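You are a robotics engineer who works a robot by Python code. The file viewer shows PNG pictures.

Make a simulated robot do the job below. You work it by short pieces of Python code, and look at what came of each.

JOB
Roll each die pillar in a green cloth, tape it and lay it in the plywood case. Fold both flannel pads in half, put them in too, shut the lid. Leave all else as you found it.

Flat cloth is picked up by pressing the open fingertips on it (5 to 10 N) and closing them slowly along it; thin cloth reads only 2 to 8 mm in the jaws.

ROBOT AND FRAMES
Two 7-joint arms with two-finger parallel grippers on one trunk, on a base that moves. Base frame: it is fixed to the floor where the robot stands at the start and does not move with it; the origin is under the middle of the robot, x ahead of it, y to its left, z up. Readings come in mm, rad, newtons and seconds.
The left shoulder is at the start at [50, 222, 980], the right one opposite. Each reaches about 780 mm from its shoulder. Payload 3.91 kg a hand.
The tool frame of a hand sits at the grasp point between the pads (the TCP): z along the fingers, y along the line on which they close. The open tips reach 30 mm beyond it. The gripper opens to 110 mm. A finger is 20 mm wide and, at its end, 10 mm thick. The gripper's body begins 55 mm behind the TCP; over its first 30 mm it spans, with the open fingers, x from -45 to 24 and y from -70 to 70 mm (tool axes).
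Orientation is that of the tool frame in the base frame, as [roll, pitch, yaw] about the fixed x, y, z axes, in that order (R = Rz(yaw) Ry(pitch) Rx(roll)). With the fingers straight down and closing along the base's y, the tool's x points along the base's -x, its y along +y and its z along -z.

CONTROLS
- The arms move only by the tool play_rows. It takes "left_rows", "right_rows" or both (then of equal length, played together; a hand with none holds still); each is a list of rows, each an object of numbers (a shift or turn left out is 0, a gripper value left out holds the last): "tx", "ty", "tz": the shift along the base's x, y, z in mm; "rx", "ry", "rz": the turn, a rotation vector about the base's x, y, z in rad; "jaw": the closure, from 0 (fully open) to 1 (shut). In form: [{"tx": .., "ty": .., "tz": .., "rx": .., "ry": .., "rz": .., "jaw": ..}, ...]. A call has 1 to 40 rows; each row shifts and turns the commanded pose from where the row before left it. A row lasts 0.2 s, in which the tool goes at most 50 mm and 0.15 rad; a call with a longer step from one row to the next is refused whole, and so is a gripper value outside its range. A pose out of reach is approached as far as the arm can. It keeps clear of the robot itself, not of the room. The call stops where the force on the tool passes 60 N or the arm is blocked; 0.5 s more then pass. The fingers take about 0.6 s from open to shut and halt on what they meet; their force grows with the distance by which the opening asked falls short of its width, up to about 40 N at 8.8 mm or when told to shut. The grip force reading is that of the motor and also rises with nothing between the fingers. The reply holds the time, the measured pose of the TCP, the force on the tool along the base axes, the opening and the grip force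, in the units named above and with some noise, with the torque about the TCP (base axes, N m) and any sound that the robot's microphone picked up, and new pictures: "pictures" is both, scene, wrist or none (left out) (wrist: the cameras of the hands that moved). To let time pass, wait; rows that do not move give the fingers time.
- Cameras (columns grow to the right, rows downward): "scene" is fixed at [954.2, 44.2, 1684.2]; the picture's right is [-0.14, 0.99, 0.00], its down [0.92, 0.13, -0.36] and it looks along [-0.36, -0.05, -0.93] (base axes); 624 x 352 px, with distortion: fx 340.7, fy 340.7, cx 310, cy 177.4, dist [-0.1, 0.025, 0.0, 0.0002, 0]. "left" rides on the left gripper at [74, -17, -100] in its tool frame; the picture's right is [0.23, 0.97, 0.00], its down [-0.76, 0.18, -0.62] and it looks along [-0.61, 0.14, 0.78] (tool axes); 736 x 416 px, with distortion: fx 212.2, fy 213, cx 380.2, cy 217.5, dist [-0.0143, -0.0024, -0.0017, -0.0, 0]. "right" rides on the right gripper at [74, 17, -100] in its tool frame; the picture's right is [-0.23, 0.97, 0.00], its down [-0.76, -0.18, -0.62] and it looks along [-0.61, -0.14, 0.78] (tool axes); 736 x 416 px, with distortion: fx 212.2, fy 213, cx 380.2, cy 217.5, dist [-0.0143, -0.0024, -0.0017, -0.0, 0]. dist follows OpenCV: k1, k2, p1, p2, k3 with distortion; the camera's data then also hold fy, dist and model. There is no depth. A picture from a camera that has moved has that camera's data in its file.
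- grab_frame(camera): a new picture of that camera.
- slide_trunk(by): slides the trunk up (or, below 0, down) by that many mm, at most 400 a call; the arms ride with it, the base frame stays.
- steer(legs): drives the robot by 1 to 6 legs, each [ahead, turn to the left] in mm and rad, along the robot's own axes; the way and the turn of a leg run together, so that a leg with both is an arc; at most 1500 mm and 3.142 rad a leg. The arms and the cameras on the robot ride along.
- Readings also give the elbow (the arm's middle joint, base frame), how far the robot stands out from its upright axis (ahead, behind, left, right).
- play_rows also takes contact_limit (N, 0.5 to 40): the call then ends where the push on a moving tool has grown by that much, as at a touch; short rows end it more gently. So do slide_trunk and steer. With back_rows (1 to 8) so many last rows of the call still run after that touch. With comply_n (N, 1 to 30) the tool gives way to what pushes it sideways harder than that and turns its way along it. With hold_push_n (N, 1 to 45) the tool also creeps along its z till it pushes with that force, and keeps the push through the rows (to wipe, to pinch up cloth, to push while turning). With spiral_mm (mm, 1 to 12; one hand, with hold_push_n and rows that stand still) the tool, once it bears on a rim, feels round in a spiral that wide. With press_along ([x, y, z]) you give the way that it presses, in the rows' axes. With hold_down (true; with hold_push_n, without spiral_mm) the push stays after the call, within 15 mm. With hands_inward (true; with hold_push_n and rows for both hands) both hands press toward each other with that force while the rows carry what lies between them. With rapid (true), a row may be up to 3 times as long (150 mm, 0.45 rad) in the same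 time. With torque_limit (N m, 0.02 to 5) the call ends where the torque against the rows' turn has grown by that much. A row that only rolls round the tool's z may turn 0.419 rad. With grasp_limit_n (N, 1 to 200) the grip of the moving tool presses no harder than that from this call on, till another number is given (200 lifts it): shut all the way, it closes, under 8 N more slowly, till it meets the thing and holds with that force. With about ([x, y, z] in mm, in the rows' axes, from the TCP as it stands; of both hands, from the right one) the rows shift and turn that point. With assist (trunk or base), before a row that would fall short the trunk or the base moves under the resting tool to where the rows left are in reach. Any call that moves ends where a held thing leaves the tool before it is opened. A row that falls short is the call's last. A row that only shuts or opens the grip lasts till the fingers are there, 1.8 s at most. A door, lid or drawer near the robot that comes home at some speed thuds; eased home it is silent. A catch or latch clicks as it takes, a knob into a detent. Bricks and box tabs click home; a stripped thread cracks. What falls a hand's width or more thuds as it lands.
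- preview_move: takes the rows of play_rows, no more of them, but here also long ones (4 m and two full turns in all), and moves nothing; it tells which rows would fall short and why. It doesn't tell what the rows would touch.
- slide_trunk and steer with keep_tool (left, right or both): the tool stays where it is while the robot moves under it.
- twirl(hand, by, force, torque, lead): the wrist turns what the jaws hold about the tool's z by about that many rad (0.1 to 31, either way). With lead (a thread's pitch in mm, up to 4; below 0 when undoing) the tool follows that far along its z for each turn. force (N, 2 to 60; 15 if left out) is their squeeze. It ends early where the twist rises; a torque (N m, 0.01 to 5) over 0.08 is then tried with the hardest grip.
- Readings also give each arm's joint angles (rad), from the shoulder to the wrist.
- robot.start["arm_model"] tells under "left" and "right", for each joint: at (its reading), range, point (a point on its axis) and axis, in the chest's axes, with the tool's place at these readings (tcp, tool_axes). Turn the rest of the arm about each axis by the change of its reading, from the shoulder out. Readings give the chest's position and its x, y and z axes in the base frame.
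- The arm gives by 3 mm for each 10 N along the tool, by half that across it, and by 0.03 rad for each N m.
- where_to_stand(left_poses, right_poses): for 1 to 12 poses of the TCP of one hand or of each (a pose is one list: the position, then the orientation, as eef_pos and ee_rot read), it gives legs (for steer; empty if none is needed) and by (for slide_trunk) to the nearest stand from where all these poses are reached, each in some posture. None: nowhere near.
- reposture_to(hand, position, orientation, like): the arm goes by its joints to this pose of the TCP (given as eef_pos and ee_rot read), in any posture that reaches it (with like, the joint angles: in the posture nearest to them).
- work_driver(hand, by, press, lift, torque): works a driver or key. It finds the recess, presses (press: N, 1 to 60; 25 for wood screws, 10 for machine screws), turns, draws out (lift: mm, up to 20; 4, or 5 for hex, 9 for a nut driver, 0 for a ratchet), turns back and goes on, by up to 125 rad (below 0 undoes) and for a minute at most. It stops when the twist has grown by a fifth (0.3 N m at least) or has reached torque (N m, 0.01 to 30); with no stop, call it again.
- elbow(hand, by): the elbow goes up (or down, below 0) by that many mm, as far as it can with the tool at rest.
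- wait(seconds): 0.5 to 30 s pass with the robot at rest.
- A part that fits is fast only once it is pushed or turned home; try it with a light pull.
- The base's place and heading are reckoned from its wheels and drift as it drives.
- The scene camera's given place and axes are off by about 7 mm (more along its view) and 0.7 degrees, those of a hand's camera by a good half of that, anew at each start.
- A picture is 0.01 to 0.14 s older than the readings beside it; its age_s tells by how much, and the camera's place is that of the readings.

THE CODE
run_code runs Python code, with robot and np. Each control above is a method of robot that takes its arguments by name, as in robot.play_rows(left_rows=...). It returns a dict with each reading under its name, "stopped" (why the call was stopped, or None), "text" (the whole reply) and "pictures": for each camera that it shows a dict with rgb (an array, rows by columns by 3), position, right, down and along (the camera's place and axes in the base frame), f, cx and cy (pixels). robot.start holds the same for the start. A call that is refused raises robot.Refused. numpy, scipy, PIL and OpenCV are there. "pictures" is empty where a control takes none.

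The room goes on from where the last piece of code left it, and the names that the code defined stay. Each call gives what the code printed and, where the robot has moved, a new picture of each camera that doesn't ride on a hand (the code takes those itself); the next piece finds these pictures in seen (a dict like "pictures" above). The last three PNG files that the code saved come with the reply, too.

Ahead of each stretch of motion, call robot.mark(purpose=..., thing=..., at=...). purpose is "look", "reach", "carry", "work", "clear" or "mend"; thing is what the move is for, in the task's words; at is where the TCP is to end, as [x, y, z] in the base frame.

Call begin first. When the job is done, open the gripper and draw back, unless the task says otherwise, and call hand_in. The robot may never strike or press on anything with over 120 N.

Request:
begin()

```text
The code runs in /workdir/runs/start0.
time: 0.0
left_eef_pos: [378.6, 140.4, 977.2]
left_ee_rot: [-3.142, 0.0, -3.14]
left_force: [0.0, 0.0, 0.0]
left_moment: [0.0, 0.0, 0.0]
left_finger_gap: 109.9
left_gripper_force: 0.1
left_joint angles: [2.182, 0.682, -1.684, 1.838, -1.042, 1.71, -1.974]
left_elbow: [251.0, 394.0, 1117.0]
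right_eef_pos: [380.1, -135.9, 1031.2]
right_ee_rot: [3.135, 0.003, -3.142]
right_force: [0.0, 0.0, 0.0]
right_moment: [0.0, 0.0, 0.0]
right_finger_gap: 109.9
right_gripper_force: 0.1
right_joint angles: [2.409, 0.602, -1.843, 1.696, -0.873, 1.71, -2.091]
right_elbow: [226.0, -375.0, 1166.0]
trunk travel left (down, up): [-222.0, 261.0]
robot x, y, heading: [0.9, 2.2, -0.001]
stands out: [430.0, 290.0, 460.0, 440.0]
chest position: [0.0, -0.1, 979.6]
chest axes: [[1.0, 0.0, 0.0], [0.0, 1.0, 0.0], [0.0, 0.0, 1.0]]
at 0 s; pictures: scene
```

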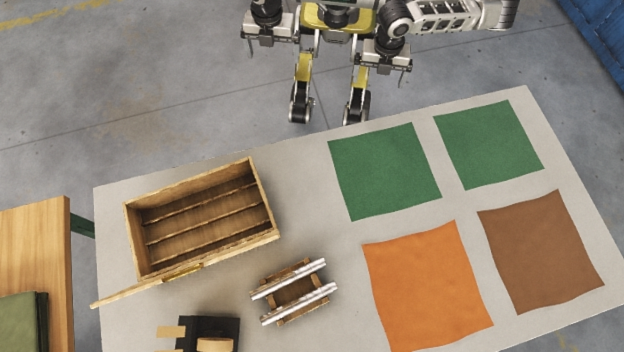

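```python
import numpy as np, cv2
from PIL import Image
print(robot.start.keys())
print(robot.start['text'])
print(robot.start['arm_model'])
for c in ['scene','left','right']:
    r=robot.grab_frame(camera=c)
    p=r['pictures'][c]
    print(c,{k:v for k,v in p.items() if k!='rgb'})
    im=Image.fromarray(p['rgb'])
    s=3 if c=='scene' else 2
    im.resize((im.width*s,im.height*s),Image.LANCZOS).save(f'{c}0.png')
print([m for m in dir(robot) if not m.startswith('_')])
```

```text
dict_keys(['stopped', 'text', 'time', 'left_eef_pos', 'left_ee_rot', 'left_force', 'left_moment', 'left_finger_gap', 'left_gripper_force', 'left_joint angles', 'left_elbow', 'right_eef_pos', 'right_ee_rot', 'right_force', 'right_moment', 'right_finger_gap', 'right_gripper_force', 'right_joint angles', 'right_elbow', 'trunk travel left (down, up)', 'robot x, y, heading', 'stands out', 'chest position', 'chest axes', 'pictures', 'arm_model'])
time: 0.0
left_eef_pos: [378.6, 140.4, 977.2]
left_ee_rot: [-3.142, 0.0, -3.14]
left_force: [0.0, 0.0, 0.0]
left_moment: [0.0, 0.0, 0.0]
left_finger_gap: 109.9
left_gripper_force: 0.1
left_joint angles: [2.182, 0.682, -1.684, 1.838, -1.042, 1.71, -1.974]
left_elbow: [251.0, 394.0, 1117.0]
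right_eef_pos: [380.1, -135.9, 1031.2]
right_ee_rot: [3.135, 0.003, -3.142]
right_force: [0.0, 0.0, 0.0]
right_moment: [0.0, 0.0, 0.0]
right_finger_gap: 109.9
right_gripper_force: 0.1
right_joint angles: [2.409, 0.602, -1.843, 1.696, -0.873, 1.71, -2.091]
right_elbow: [226.0, -375.0, 1166.0]
trunk travel left (down, up): [-222.0, 261.0]
robot x, y, heading: [0.9, 2.2, -0.001]
stands out: [430.0, 290.0, 460.0, 440.0]
chest position: [0.0, -0.1, 979.6]
chest axes: [[1.0, 0.0, 0.0], [0.0, 1.0, 0.0], [0.0, 0.0, 1.0]]
{'left': {'at': [2.18079, 0.68207, -1.68477, 1.83783, -1.04266, 1.7106, -1.97397], 'range': [[-1.15192, 2.96706], [-0.40143, 2.56563], [-2.56563, 2.56563], [0.03491, 2.51327], [-2.86234, 2.86234], [-2.00713, 2.00713], [-3.00197, 3.00197]], 'point': [[50.0, 157.8, 0.0], [50.0, 222.2, 0.0], [106.8, 278.5, 39.7], [250.9, 394.4, 137.7], [302.2, 318.6, 160.4], [378.6, 140.3, 187.6], [378.6, 140.4, 132.6]], 'axis': [[0.0, -1.0, 0.0], [-0.5729, 0.0, 0.8196], [-0.6363, -0.6304, -0.4447], [0.5104, 0.0882, -0.8554], [-0.39, 0.9103, -0.1388], [0.9192, 0.3938, 0.0001], [0.0001, -0.0005, 1.0]], 'slides': [False, False, False, False, False, False, False], 'tcp': [378.6, 140.4, -2.4], 'tool_axes': [[-1.0, -0.0017, 0.0001], [-0.0017, 1.0, 0.0005], [-0.0001, 0.0005, -1.0]]}, 'right': {'at': [2.40768, 0.60249, -1.84289, 1.69629, -0.87284, 1.71095, -2.09038], 'range': [[-1.15192, 2.96706], [-0.40143, 2.56563], [-2.56563, 2.56563], [0.03491, 2.51327], [-2.86234, 2.86234], [-2.00713, 2.00713], [-3.00197, 3.00197]], 'point': [[50.0, -157.8, 0.0], [50.0, -222.2, 0.0], [99.3, -272.8, 54.6], [225.5, -375.0, 186.6], [283.2, -305.1, 212.8], [379.5, -137.1, 241.6], [379.7, -136.7, 186.6]], 'axis': [[0.0, -1.0, 0.0], [0.7426, 0.0, -0.6698], [0.5519, -0.5666, 0.6119], [-0.6132, 0.2214, 0.7582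], [0.4916, 0.8583, 0.1469], [-0.8678, 0.4969, 0.0006], [0.0032, 0.0067, -1.0]], 'slides': [False, False, False, False, False, False, False], 'tcp': [380.1, -135.8, 51.6], 'tool_axes': [[-1.0, 0.0005, -0.0032], [0.0004, 1.0, 0.0067], [0.0032, 0.0067, -1.0]]}}
scene {'position': array([ 954.2,   44.2, 1684.2]), 'right': array([-0.1373,  0.9905,  0.    ]), 'down': array([ 0.9239,  0.1281, -0.3605]), 'along': array([-0.357 , -0.0495, -0.9328]), 'f': 340.7, 'cx': 310.0, 'cy': 177.4, 'fy': 340.7, 'dist': array([-0.1   ,  0.025 ,  0.    ,  0.0002,  0.    ]), 'model': 'radial', 'age_s': 0.068}
left {'position': array([ 305.3,  123.2, 1077.5]), 'right': array([-2.298e-01,  9.733e-01, -4.000e-04]), 'down': array([0.7618, 0.1801, 0.6223]), 'along': array([ 0.6057,  0.1427, -0.7828]), 'f': 212.2, 'cx': 380.2, 'cy': 217.5, 'fy': 213.0, 'dist': array([-0.0143, -0.0024, -0.0017, -0.    ,  0.    ]), 'model': 'radial', 'age_s': 0.034}
right {'position': array([ 306.7, -119.3, 1131. ]), 'right': array([0.2267, 0.9739, 0.006 ]), 'down': array([ 0.7605, -0.1809,  0.6237]), 'along': array([ 0.6085, -0.1369, -0.7817]), 'f': 212.2, 'cx': 380.2, 'cy': 217.5, 'fy': 213.0, 'dist': array([-0.0143, -0.0024, -0.0017, -0.    ,  0.    ]), 'model': 'radial', 'age_s': 0.032}
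['Refused', 'start']
at 0 s; pictures: scene0.png, left0.png, right0.png
```

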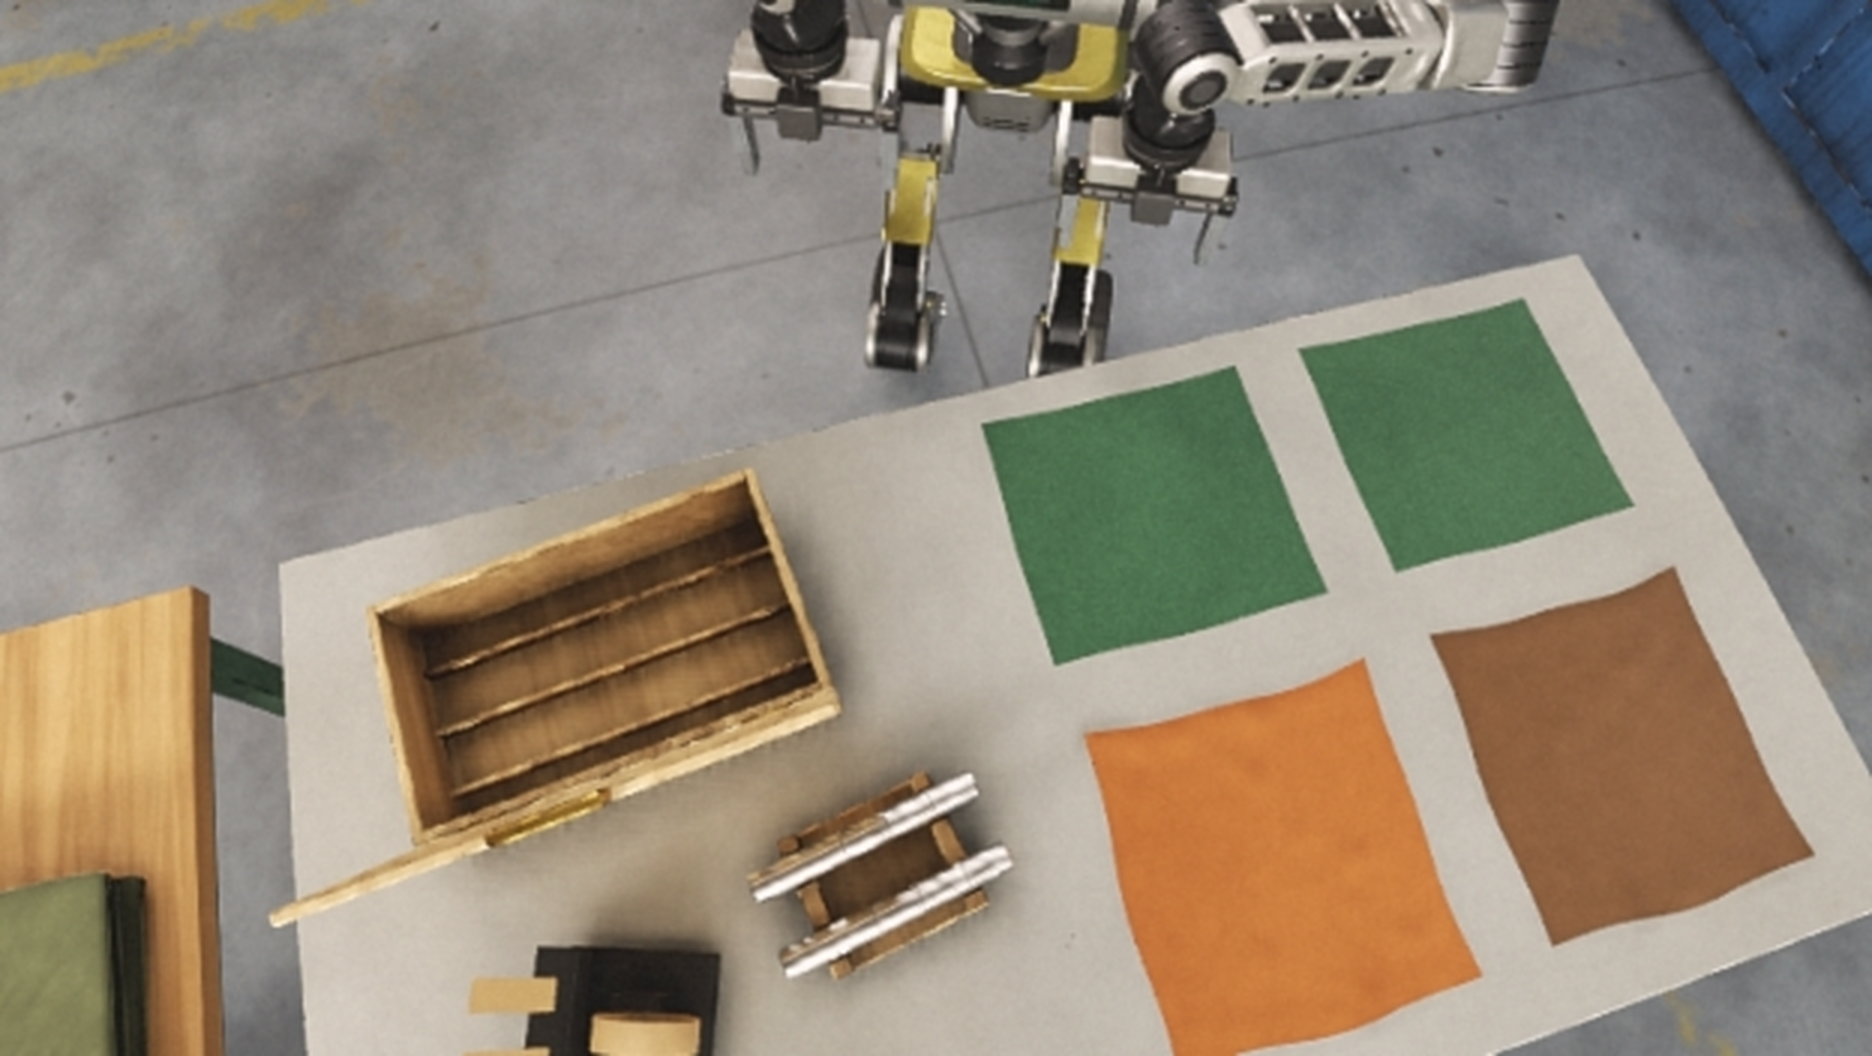

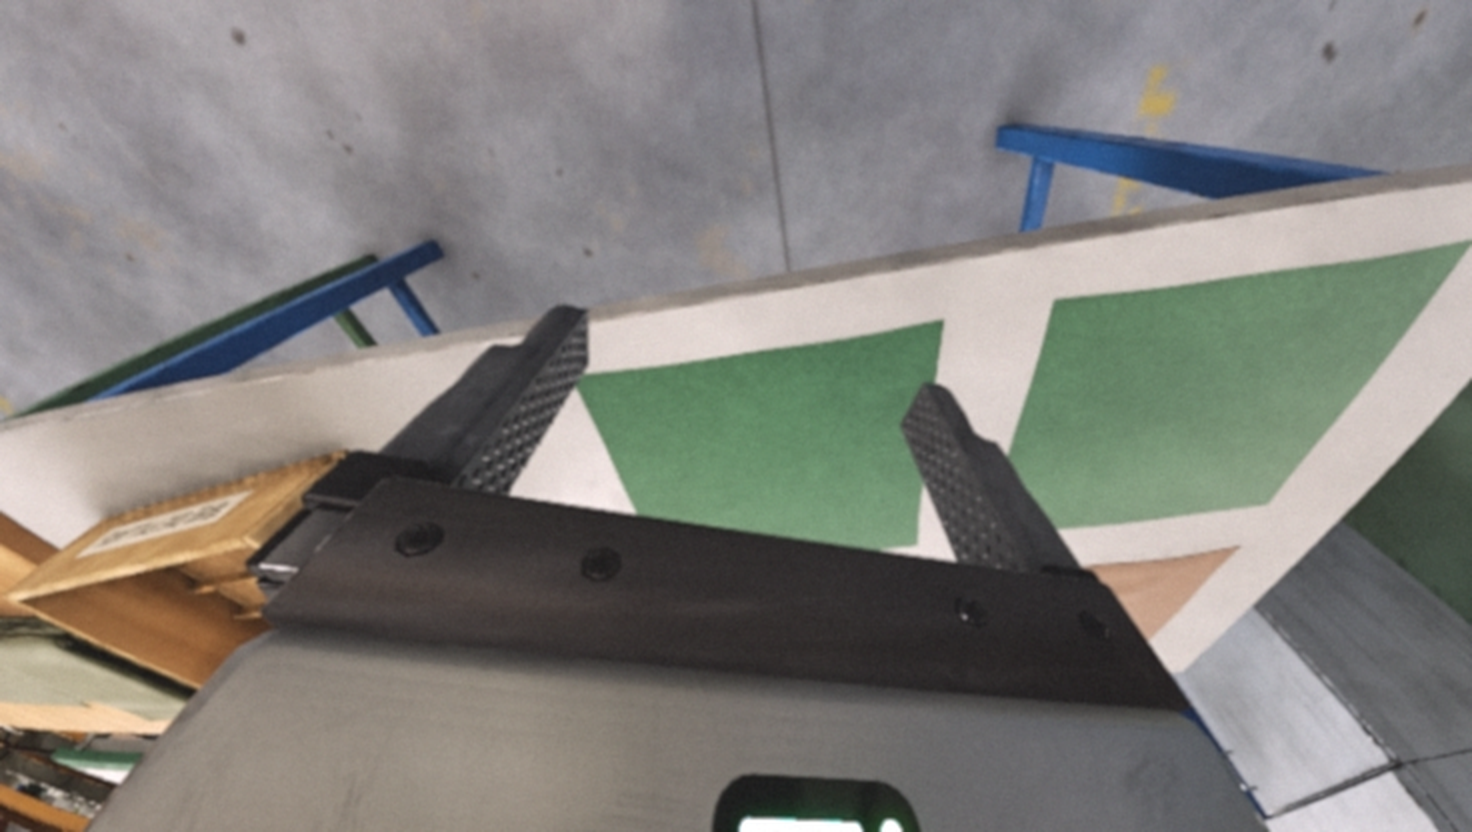

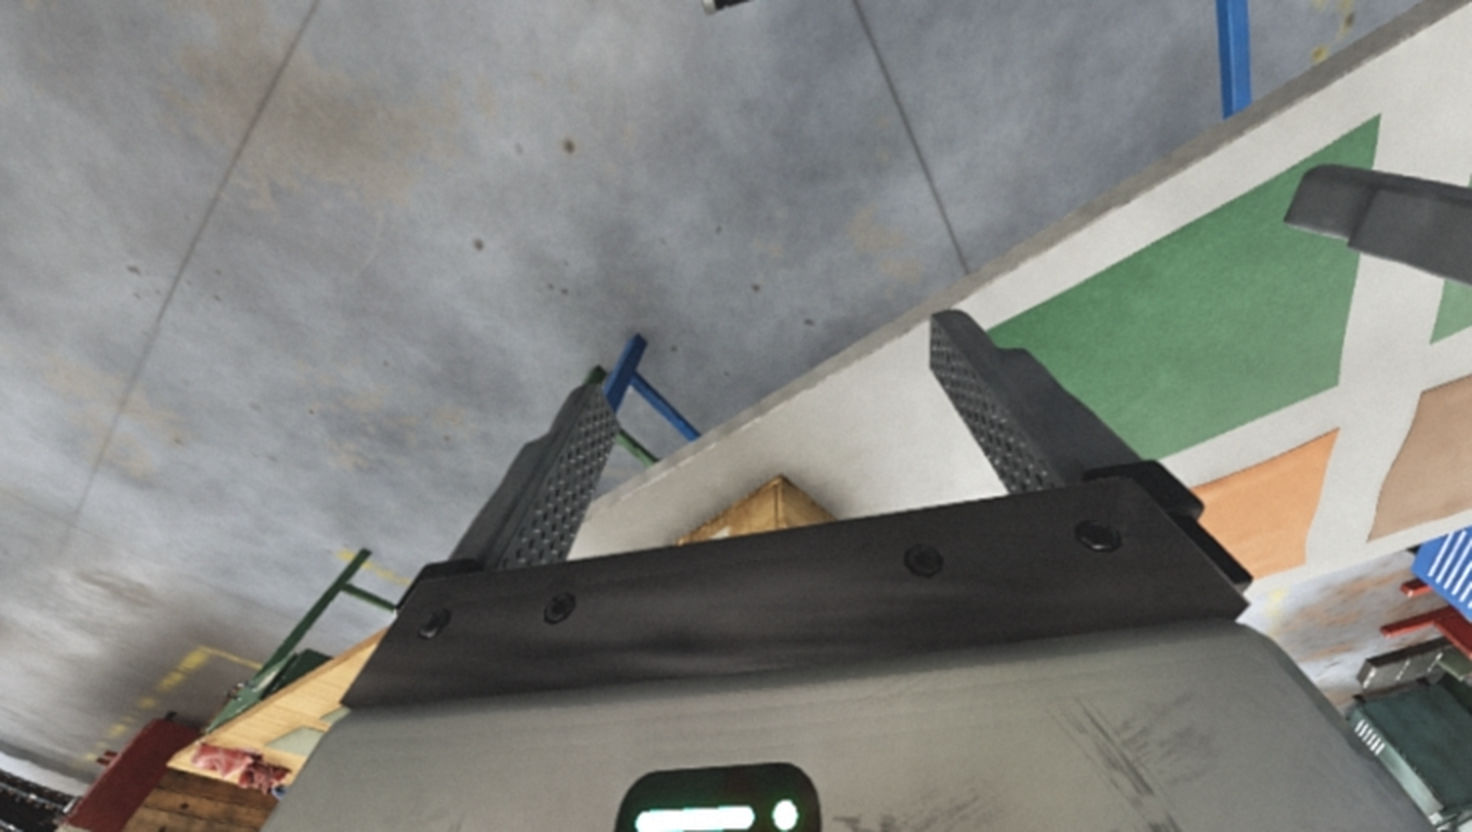

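```python
from scipy.spatial.transform import Rotation as Rot
def grab(c,n=1):
    ps=[robot.grab_frame(camera=c)['pictures'][c] for _ in range(n)]
    p=dict(ps[-1]); p['rgb']=np.mean([q['rgb'].astype(float) for q in ps],0).round().astype(np.uint8)
    return p
def KD(p):
    return np.array([[p['f'],0,p['cx']],[0,p.get('fy',p['f']),p['cy']],[0,0,1.]]),np.array(p['dist'],float)
def RM(p):
    M=np.array([p['right'],p['down'],p['along']],float)
    u,s,vt=np.linalg.svd(M); return u@vt
def ray(p,uv):
    K,D=KD(p)
    n=cv2.undistortPointsIter(np.array(uv,float).reshape(-1,1,2),K,D,None,None,(cv2.TERM_CRITERIA_COUNT|cv2.TERM_CRITERIA_EPS,100,1e-9)).reshape(-1,2)
    d=np.c_[n,np.ones(len(n))]@RM(p)
    d/=np.linalg.norm(d,axis=1)[:,None]
    return d[0] if np.ndim(uv)==1 else d
def onz(p,uv,z):
    d=ray(p,uv); o=np.array(p['position'],float)
    if d.ndim==1: return o+d*(z-o[2])/d[2]
    return o+d*((z-o[2])/d[:,2])[:,None]
def proj(p,X):
    K,D=KD(p); X=np.array(X,float)
    c=(X.reshape(-1,3)-p['position'])@RM(p).T
    uv=cv2.projectPoints(c,np.zeros(3),np.zeros(3),K,D)[0].reshape(-1,2)
    return uv[0] if X.ndim==1 else uv
def tri(obs):
    A=np.zeros((3,3));b=np.zeros(3)
    for p,uv in obs:
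        d=ray(p,uv);M=np.eye(3)-np.outer(d,d);A+=M;b+=M@p['position']
    X=np.linalg.solve(A,b)
    res=[float(np.linalg.norm(np.cross(X-p['position'],ray(p,uv)))) for p,uv in obs]
    return X.round(1),np.round(res,1)
def un(uv,s,o=(0,0)): return (np.array(uv,float)+0.5)/s-0.5+np.array(o)
def crop(p,x0,y0,x1,y1,s,name):
    im=Image.fromarray(p['rgb'][y0:y1,x0:x1]); im.resize((im.width*s,im.height*s),Image.LANCZOS).save(name)
S0=grab('scene',8);L0=grab('left',4);R0=grab('right',4)
np.set_printoptions(suppress=True,precision=2,linewidth=160)
print(tri([(S0,un((983,424),3)),(L0,un((578,377),2))]))
print(tri([(S0,un((1236,366),3)),(L0,un((944,320),2)),(R0,un((1380,114),2))]))
print(tri([(S0,un((1327,592),3)),(L0,un((917,545),2)),(R0,un((1337,385),2))]))
print(tri([(S0,un((1299,350),3)),(L0,un((1055,299),2))]))
print(tri([(S0,un((1634,505),3)),(L0,un((1268,505),2))]))
print(tri([(S0,un((1675,567),3)),(L0,un((1241,546),2))]))
print(tri([(S0,un((1365,658),3)),(R0,un((1338,428),2))]))
print(tri([(L0,un((944,320),2)),(R0,un((1380,114),2))]))
print('case corner',tri([(S0,un((750,469),3)),(R0,un((780,476),2))]))
crop(S0,70,140,300,330,7,'a.png')
crop(S0,140,240,360,352,8,'b.png')
```

```text
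(array([496.5,  29.4, 801.6]), array([2.3, 2.3]))
(array([395.7, 275. , 800.3]), array([0.5, 3.2, 2.9]))
(array([625.3, 365. , 803.8]), array([0.7, 3.1, 3.5]))
(array([363. , 342.1, 794.6]), array([0.9, 0.9]))
(array([490.3, 678. , 801.4]), array([2.2, 2.2]))
(array([550.1, 714. , 800.1]), array([2.3, 2.3]))
(array([685.5, 396.5, 808.1]), array([2.1, 2.1]))
(array([394.5, 272. , 803.8]), array([2.9, 2.9]))
case corner (array([ 590.1, -168.8,  836.2]), array([4.5, 4.5]))
at 0 s; pictures: a.png, b.png
```

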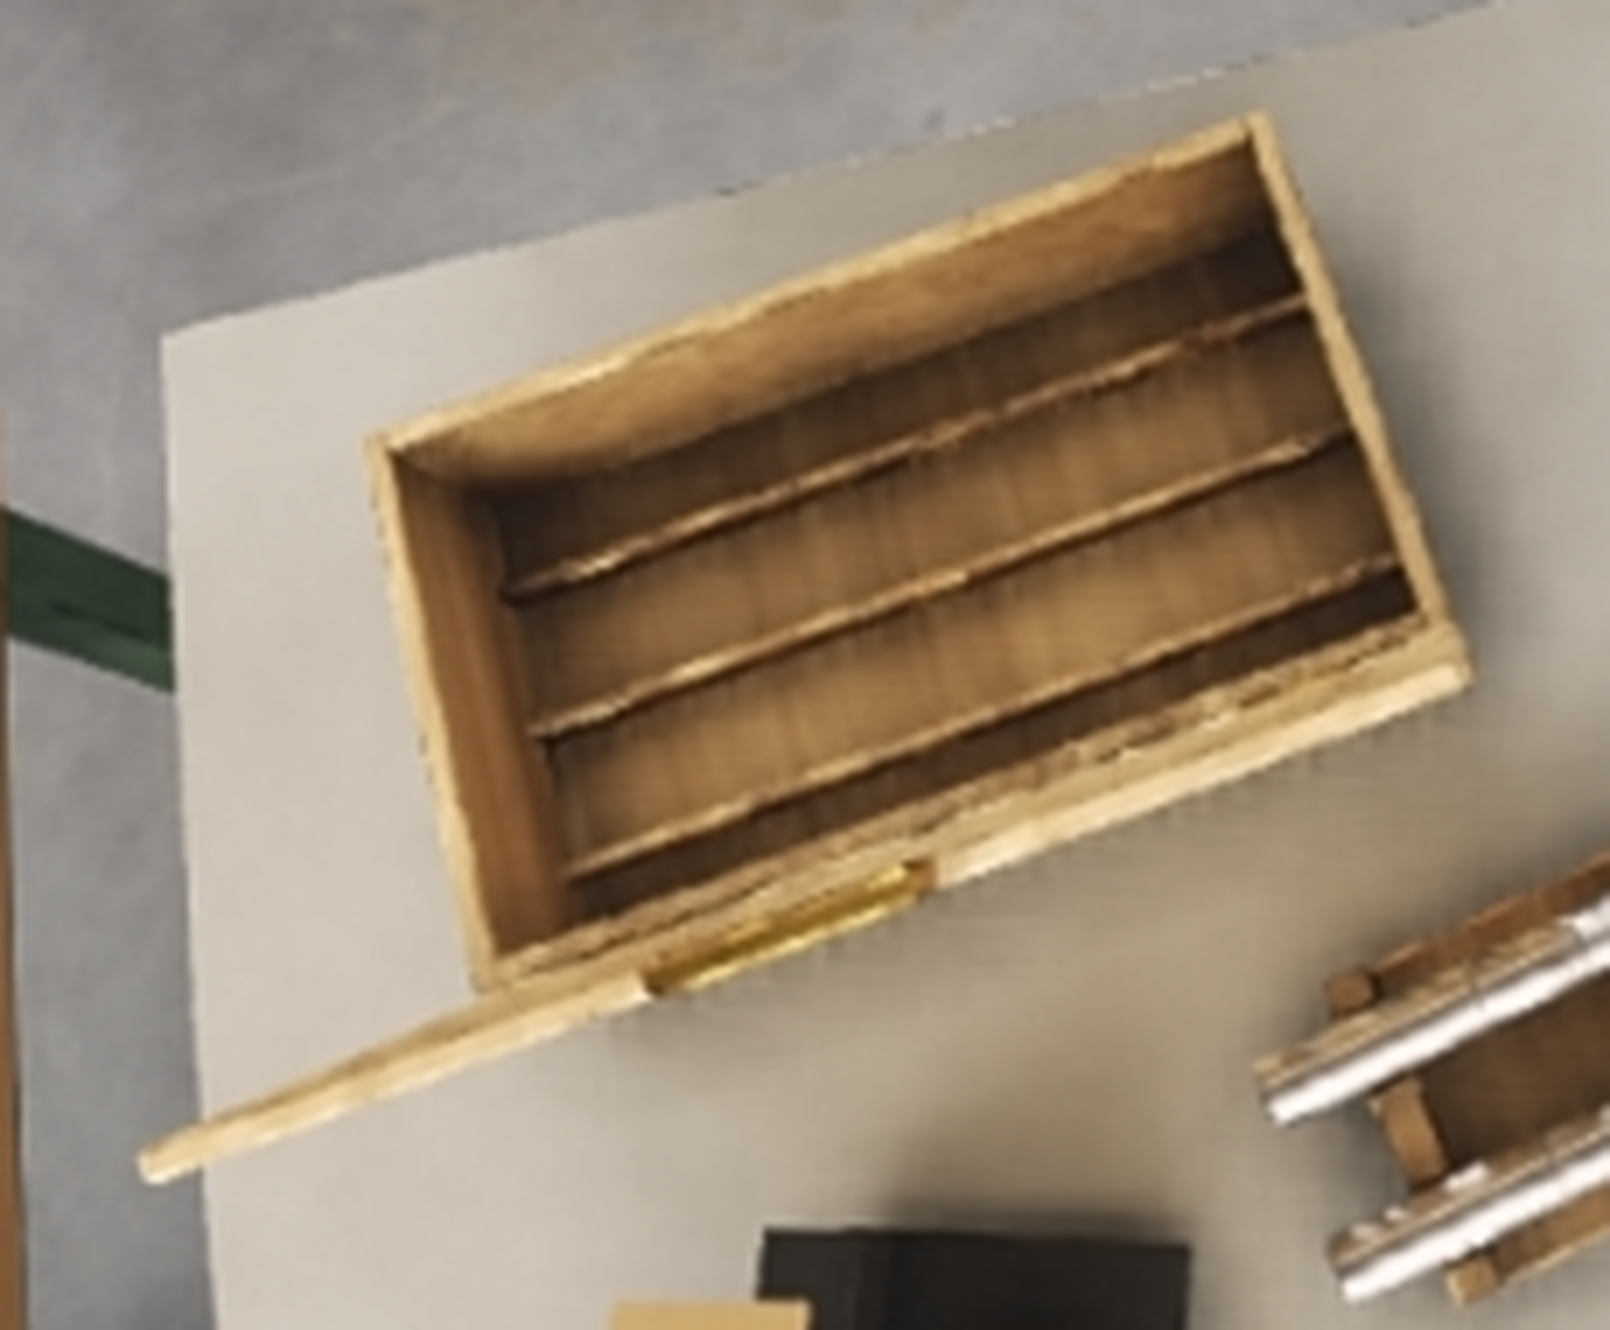

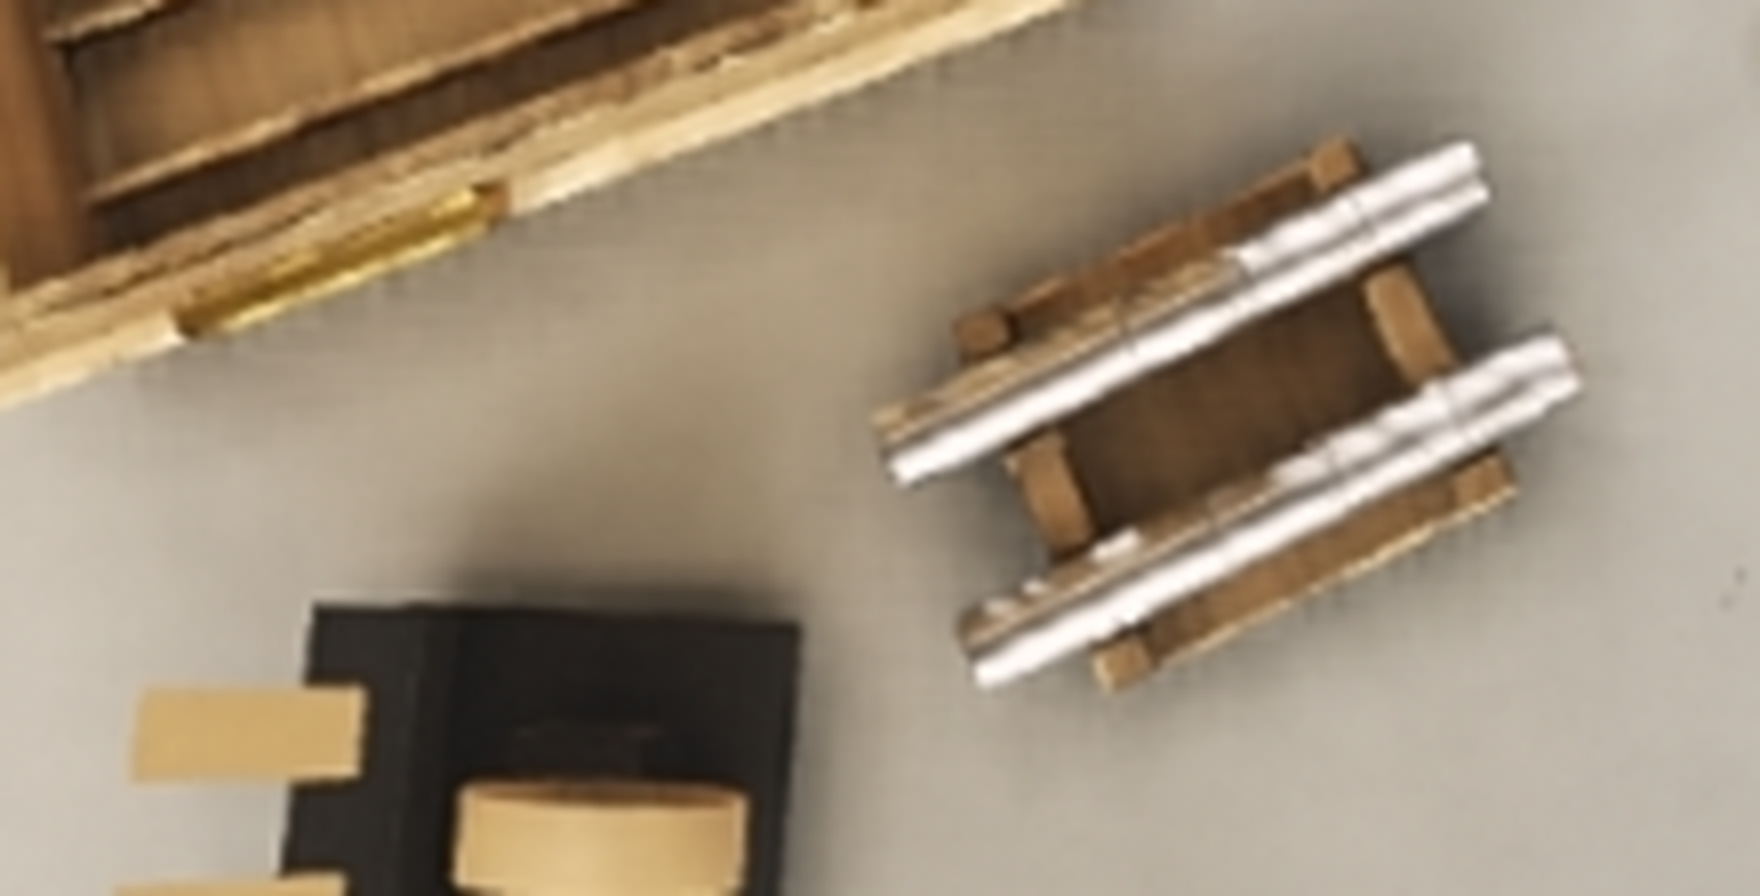

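```python
def ortho(p,z,x0,x1,y0,y1,s,name,grid=50):
    # picture right = +y, down = +x
    xs=np.arange(x0,x1,1/s);ys=np.arange(y0,y1,1/s)
    Y,X=np.meshgrid(ys,xs)
    P=np.stack([X,Y,np.full_like(X,z)],-1).reshape(-1,3)
    uv=proj(p,P).reshape(X.shape+(2,)).astype(np.float32)
    im=cv2.remap(p['rgb'],uv[...,0],uv[...,1],cv2.INTER_CUBIC)
    im=np.ascontiguousarray(im)
    if grid:
      ov=im.copy()
      for x in range(int(np.ceil(x0/grid)*grid),x1,grid):
        cv2.line(ov,(0,int((x-x0)*s)),(im.shape[1],int((x-x0)*s)),(0,255,255),1)
      for y in range(int(np.ceil(y0/grid)*grid),y1,grid):
        cv2.line(ov,(int((y-y0)*s),0),(int((y-y0)*s),im.shape[0]),(0,255,255),1)
      im=cv2.addWeighted(im,0.75,ov,0.25,0)
      for x in range(int(np.ceil(x0/grid)*grid),x1,grid): cv2.putText(im,str(x),(2,int((x-x0)*s)-2),0,0.45,(255,0,0),1)
      for y in range(int(np.ceil(y0/grid)*grid),y1,grid): cv2.putText(im,str(y),(int((y-y0)*s)+2,12),0,0.45,(255,0,0),1)
    Image.fromarray(im).save(name); return im
ortho(S0,800,150,1150,-900,950,1,'a.png',100)
for n,pts in dict(g1=[(983,424),(1236,366),(1327,592),(1056,665)],g2=[(1299,350),(1524,298),(1634,505),(1397,572)],o=[(1086,733),(1365,658),(1482,975),(1172,1056)],b=[(1431,634),(1675,567),(1815,855),(1552,946)],t=[(279,564),(1579,255),(1872,772),(1872,912),(1490,1055),(306,1055)]).items():
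    P=onz(S0,un(pts,3),800);print(n,P[:,:2].round(0).tolist(),np.linalg.norm(P-np.roll(P,-1,0),axis=1), np.degrees(np.arctan2(*(np.roll(P,-1,0)-P)[:,[1,0]].T)))
```

```text
g1 [[496.0, 32.0], [396.0, 275.0], [623.0, 366.0], [725.0, 124.0]] [263.72 244.89 262.59 246.13] [ 112.44   21.83  -67.29 -157.91]
g2 [[367.0, 339.0], [264.0, 584.0], [492.0, 677.0], [594.0, 433.0]] [265.37 245.63 264.6  245.75] [ 112.87   22.24  -67.11 -157.58]
o [[781.0, 156.0], [682.0, 402.0], [941.0, 502.0], [1031.0, 248.0]] [265.17 278.36 269.41 265.94] [ 112.09   21.18  -70.57 -159.71]
b [[651.0, 464.0], [552.0, 712.0], [811.0, 814.0], [912.0, 564.0]] [266.9  278.41 269.87 279.49] [ 111.76   21.59  -68.02 -159.02]
t [[732.0, -615.0], [196.0, 653.0], [730.0, 883.0], [854.0, 861.0], [1002.0, 508.0], [1137.0, -445.0]] [1376.43  580.84  126.75  382.51  962.11  439.05] [ 112.93   23.3   -10.06  -67.24  -81.95 -157.22]
at 0 s; pictures: a.png
```

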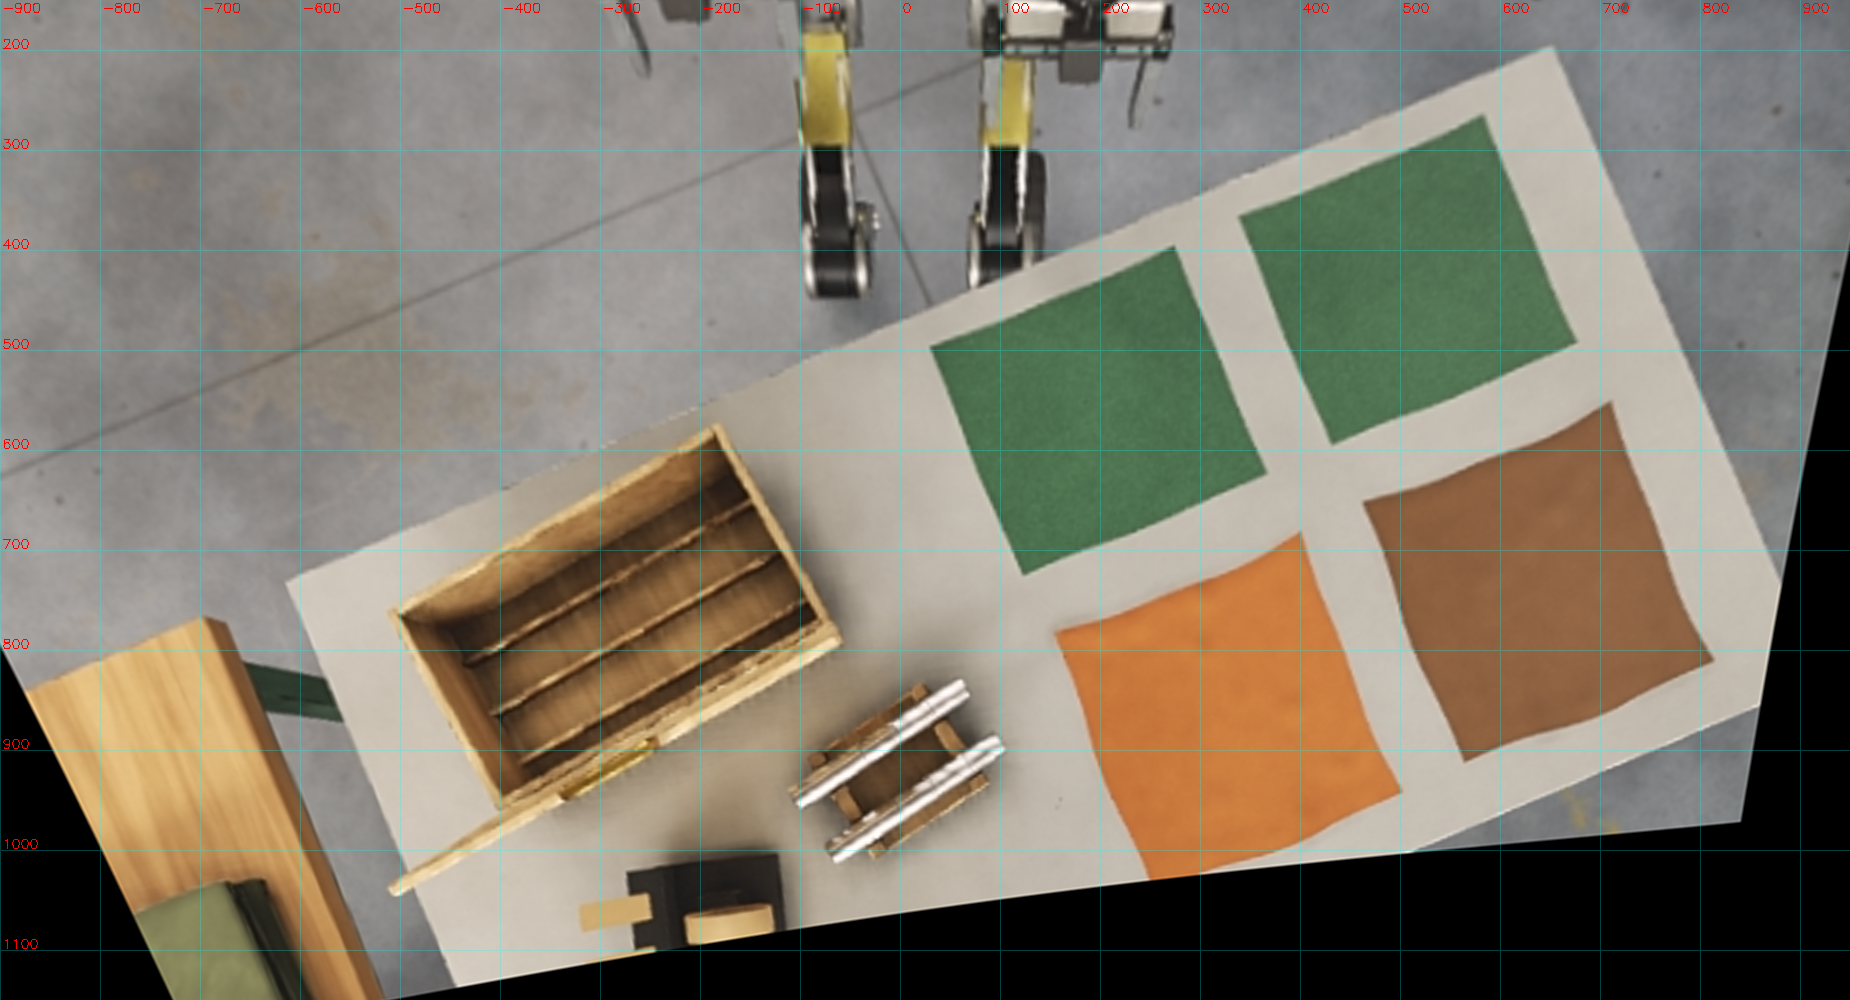

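```python
import time
TH=np.radians(22.6)
Rt=Rot.from_euler('z',TH).as_matrix()
def T(X): return np.array(X,float)@Rt      # base->table
def B(X): return np.array(X,float)@Rt.T    # table->base
o=(70,140)
for nm,a,b in [('near +v top',(1265,110),(250,541)),('near -v top',(366,435),(5,600))]:
    X,r=tri([(S0,un(a,7,o)),(L0,un(b,2))]);print(nm,X,T(X),r)
print('bottom corner L',T(onz(L0,un((345,452),2),801)),'R',T(onz(R0,un((780,476),2),801)))
for z in (890,900,910):
    P=T(onz(S0,un([(366,435),(1265,110),(1455,625),(475,990)],7,o),z));print(z,P[:,:2].round(0).tolist(),np.linalg.norm(P-np.roll(P,-1,0),axis=1))
for z in (1050,1080,1100,1120):
    P=T(onz(S0,un([(140,1165),(1470,675)],7,o),z));print('lid',z,P[:,:2].round(0).tolist(),np.linalg.norm(P[0]-P[1]))
o=(140,240)
for z in (830,850):
    P=T(onz(S0,un([(886,447),(1482,172),(972,652),(1570,360)],8,o),z));print('pillars',z,P[:,:2].round(0).tolist(),np.linalg.norm(P[0]-P[1]))
for z in (850,900):
    P=T(onz(S0,un([(143,688),(365,688),(360,778),(132,780)],8,o),z));print('tape',z,P[:,:2].round(0).tolist(),np.linalg.norm(P-np.roll(P,-1,0),axis=1))
for n,pts in dict(g1=[(983,424),(1236,366),(1327,592),(1056,665)],g2=[(1299,350),(1524,298),(1634,505),(1397,572)],o=[(1086,733),(1365,658),(1482,975),(1172,1056)],b=[(1431,634),(1675,567),(1815,855),(1552,946)],t=[(279,564),(1579,255),(1872,772),(1872,912),(1490,1055),(306,1055)]).items():
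    print(n,T(onz(S0,un(pts,3),801))[:,:2].round(0).tolist())
for z in (100,400,600,750,900):
    print(z,onz(S0,un([(1005,130),(1005,95),(897,370),(915,160),(905,240)],3),z)[:,:2].round(0).tolist())
crop(S0,230,0,430,135,8,'a.png')
crop(L0,0,200,220,416,6,'b.png')
crop(R0,516,200,736,416,6,'c.png')
```

```text
near +v top [ 612.8 -159.5  901.2] [ 504.45 -382.75  901.2 ] [4.4 4.4]
near -v top [ 779.6 -452.   902.7] [ 546.03 -716.89  902.7 ] [4.1 4.1]
bottom corner L [ 506.19 -401.72  801.  ] R [ 509.52 -395.88  801.  ]
890 [[545.0, -721.0], [503.0, -381.0], [708.0, -356.0], [748.0, -698.0]] [342.16 206.35 344.67 204.53]
900 [[549.0, -716.0], [508.0, -380.0], [710.0, -355.0], [750.0, -693.0]] [337.85 203.76 340.33 201.95]
910 [[553.0, -711.0], [513.0, -380.0], [713.0, -355.0], [752.0, -689.0]] [333.54 201.16 335.99 199.37]
lid 1050 [[802.0, -717.0], [760.0, -349.0]] 370.4718289873388
lid 1080 [[807.0, -699.0], [767.0, -348.0]] 352.94714455085165
lid 1100 [[810.0, -686.0], [771.0, -347.0]] 341.26402159319366
lid 1120 [[813.0, -674.0], [776.0, -346.0]] 329.58089863553545
pillars 830 [[836.0, -458.0], [802.0, -263.0], [900.0, -445.0], [863.0, -252.0]] 198.0055372317572
pillars 850 [[838.0, -455.0], [804.0, -264.0], [900.0, -443.0], [864.0, -254.0]] 193.36949093740557
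tape 850 [[853.0, -680.0], [868.0, -616.0], [892.0, -621.0], [877.0, -687.0]] [66.07 24.49 67.22 25.17]
tape 900 [[856.0, -659.0], [870.0, -599.0], [892.0, -604.0], [879.0, -665.0]] [62.11 23.02 63.19 23.66]
g1 [[471.0, -162.0], [472.0, 102.0], [716.0, 98.0], [717.0, -164.0]]
g2 [[470.0, 172.0], [469.0, 437.0], [714.0, 435.0], [716.0, 171.0]]
o [[781.0, -156.0], [784.0, 108.0], [1062.0, 101.0], [1047.0, -167.0]]
b [[779.0, 178.0], [783.0, 444.0], [1061.0, 439.0], [1058.0, 170.0]]
t [[440.0, -848.0], [433.0, 527.0], [1013.0, 534.0], [1119.0, 465.0], [1120.0, 83.0], [879.0, -847.0]]
100 [[-528.0, -12.0], [-621.0, -22.0], [48.0, -142.0], [-427.0, -179.0], [-233.0, -170.0]]
400 [[-247.0, -1.0], [-323.0, -10.0], [220.0, -107.0], [-165.0, -137.0], [-8.0, -129.0]]
600 [[-60.0, 6.0], [-124.0, -1.0], [334.0, -83.0], [9.0, -109.0], [142.0, -102.0]]
750 [[80.0, 11.0], [25.0, 5.0], [420.0, -66.0], [140.0, -87.0], [254.0, -82.0]]
900 [[221.0, 16.0], [175.0, 11.0], [506.0, -48.0], [271.0, -66.0], [367.0, -62.0]]
at 0 s; pictures: a.png, b.png, c.png
```

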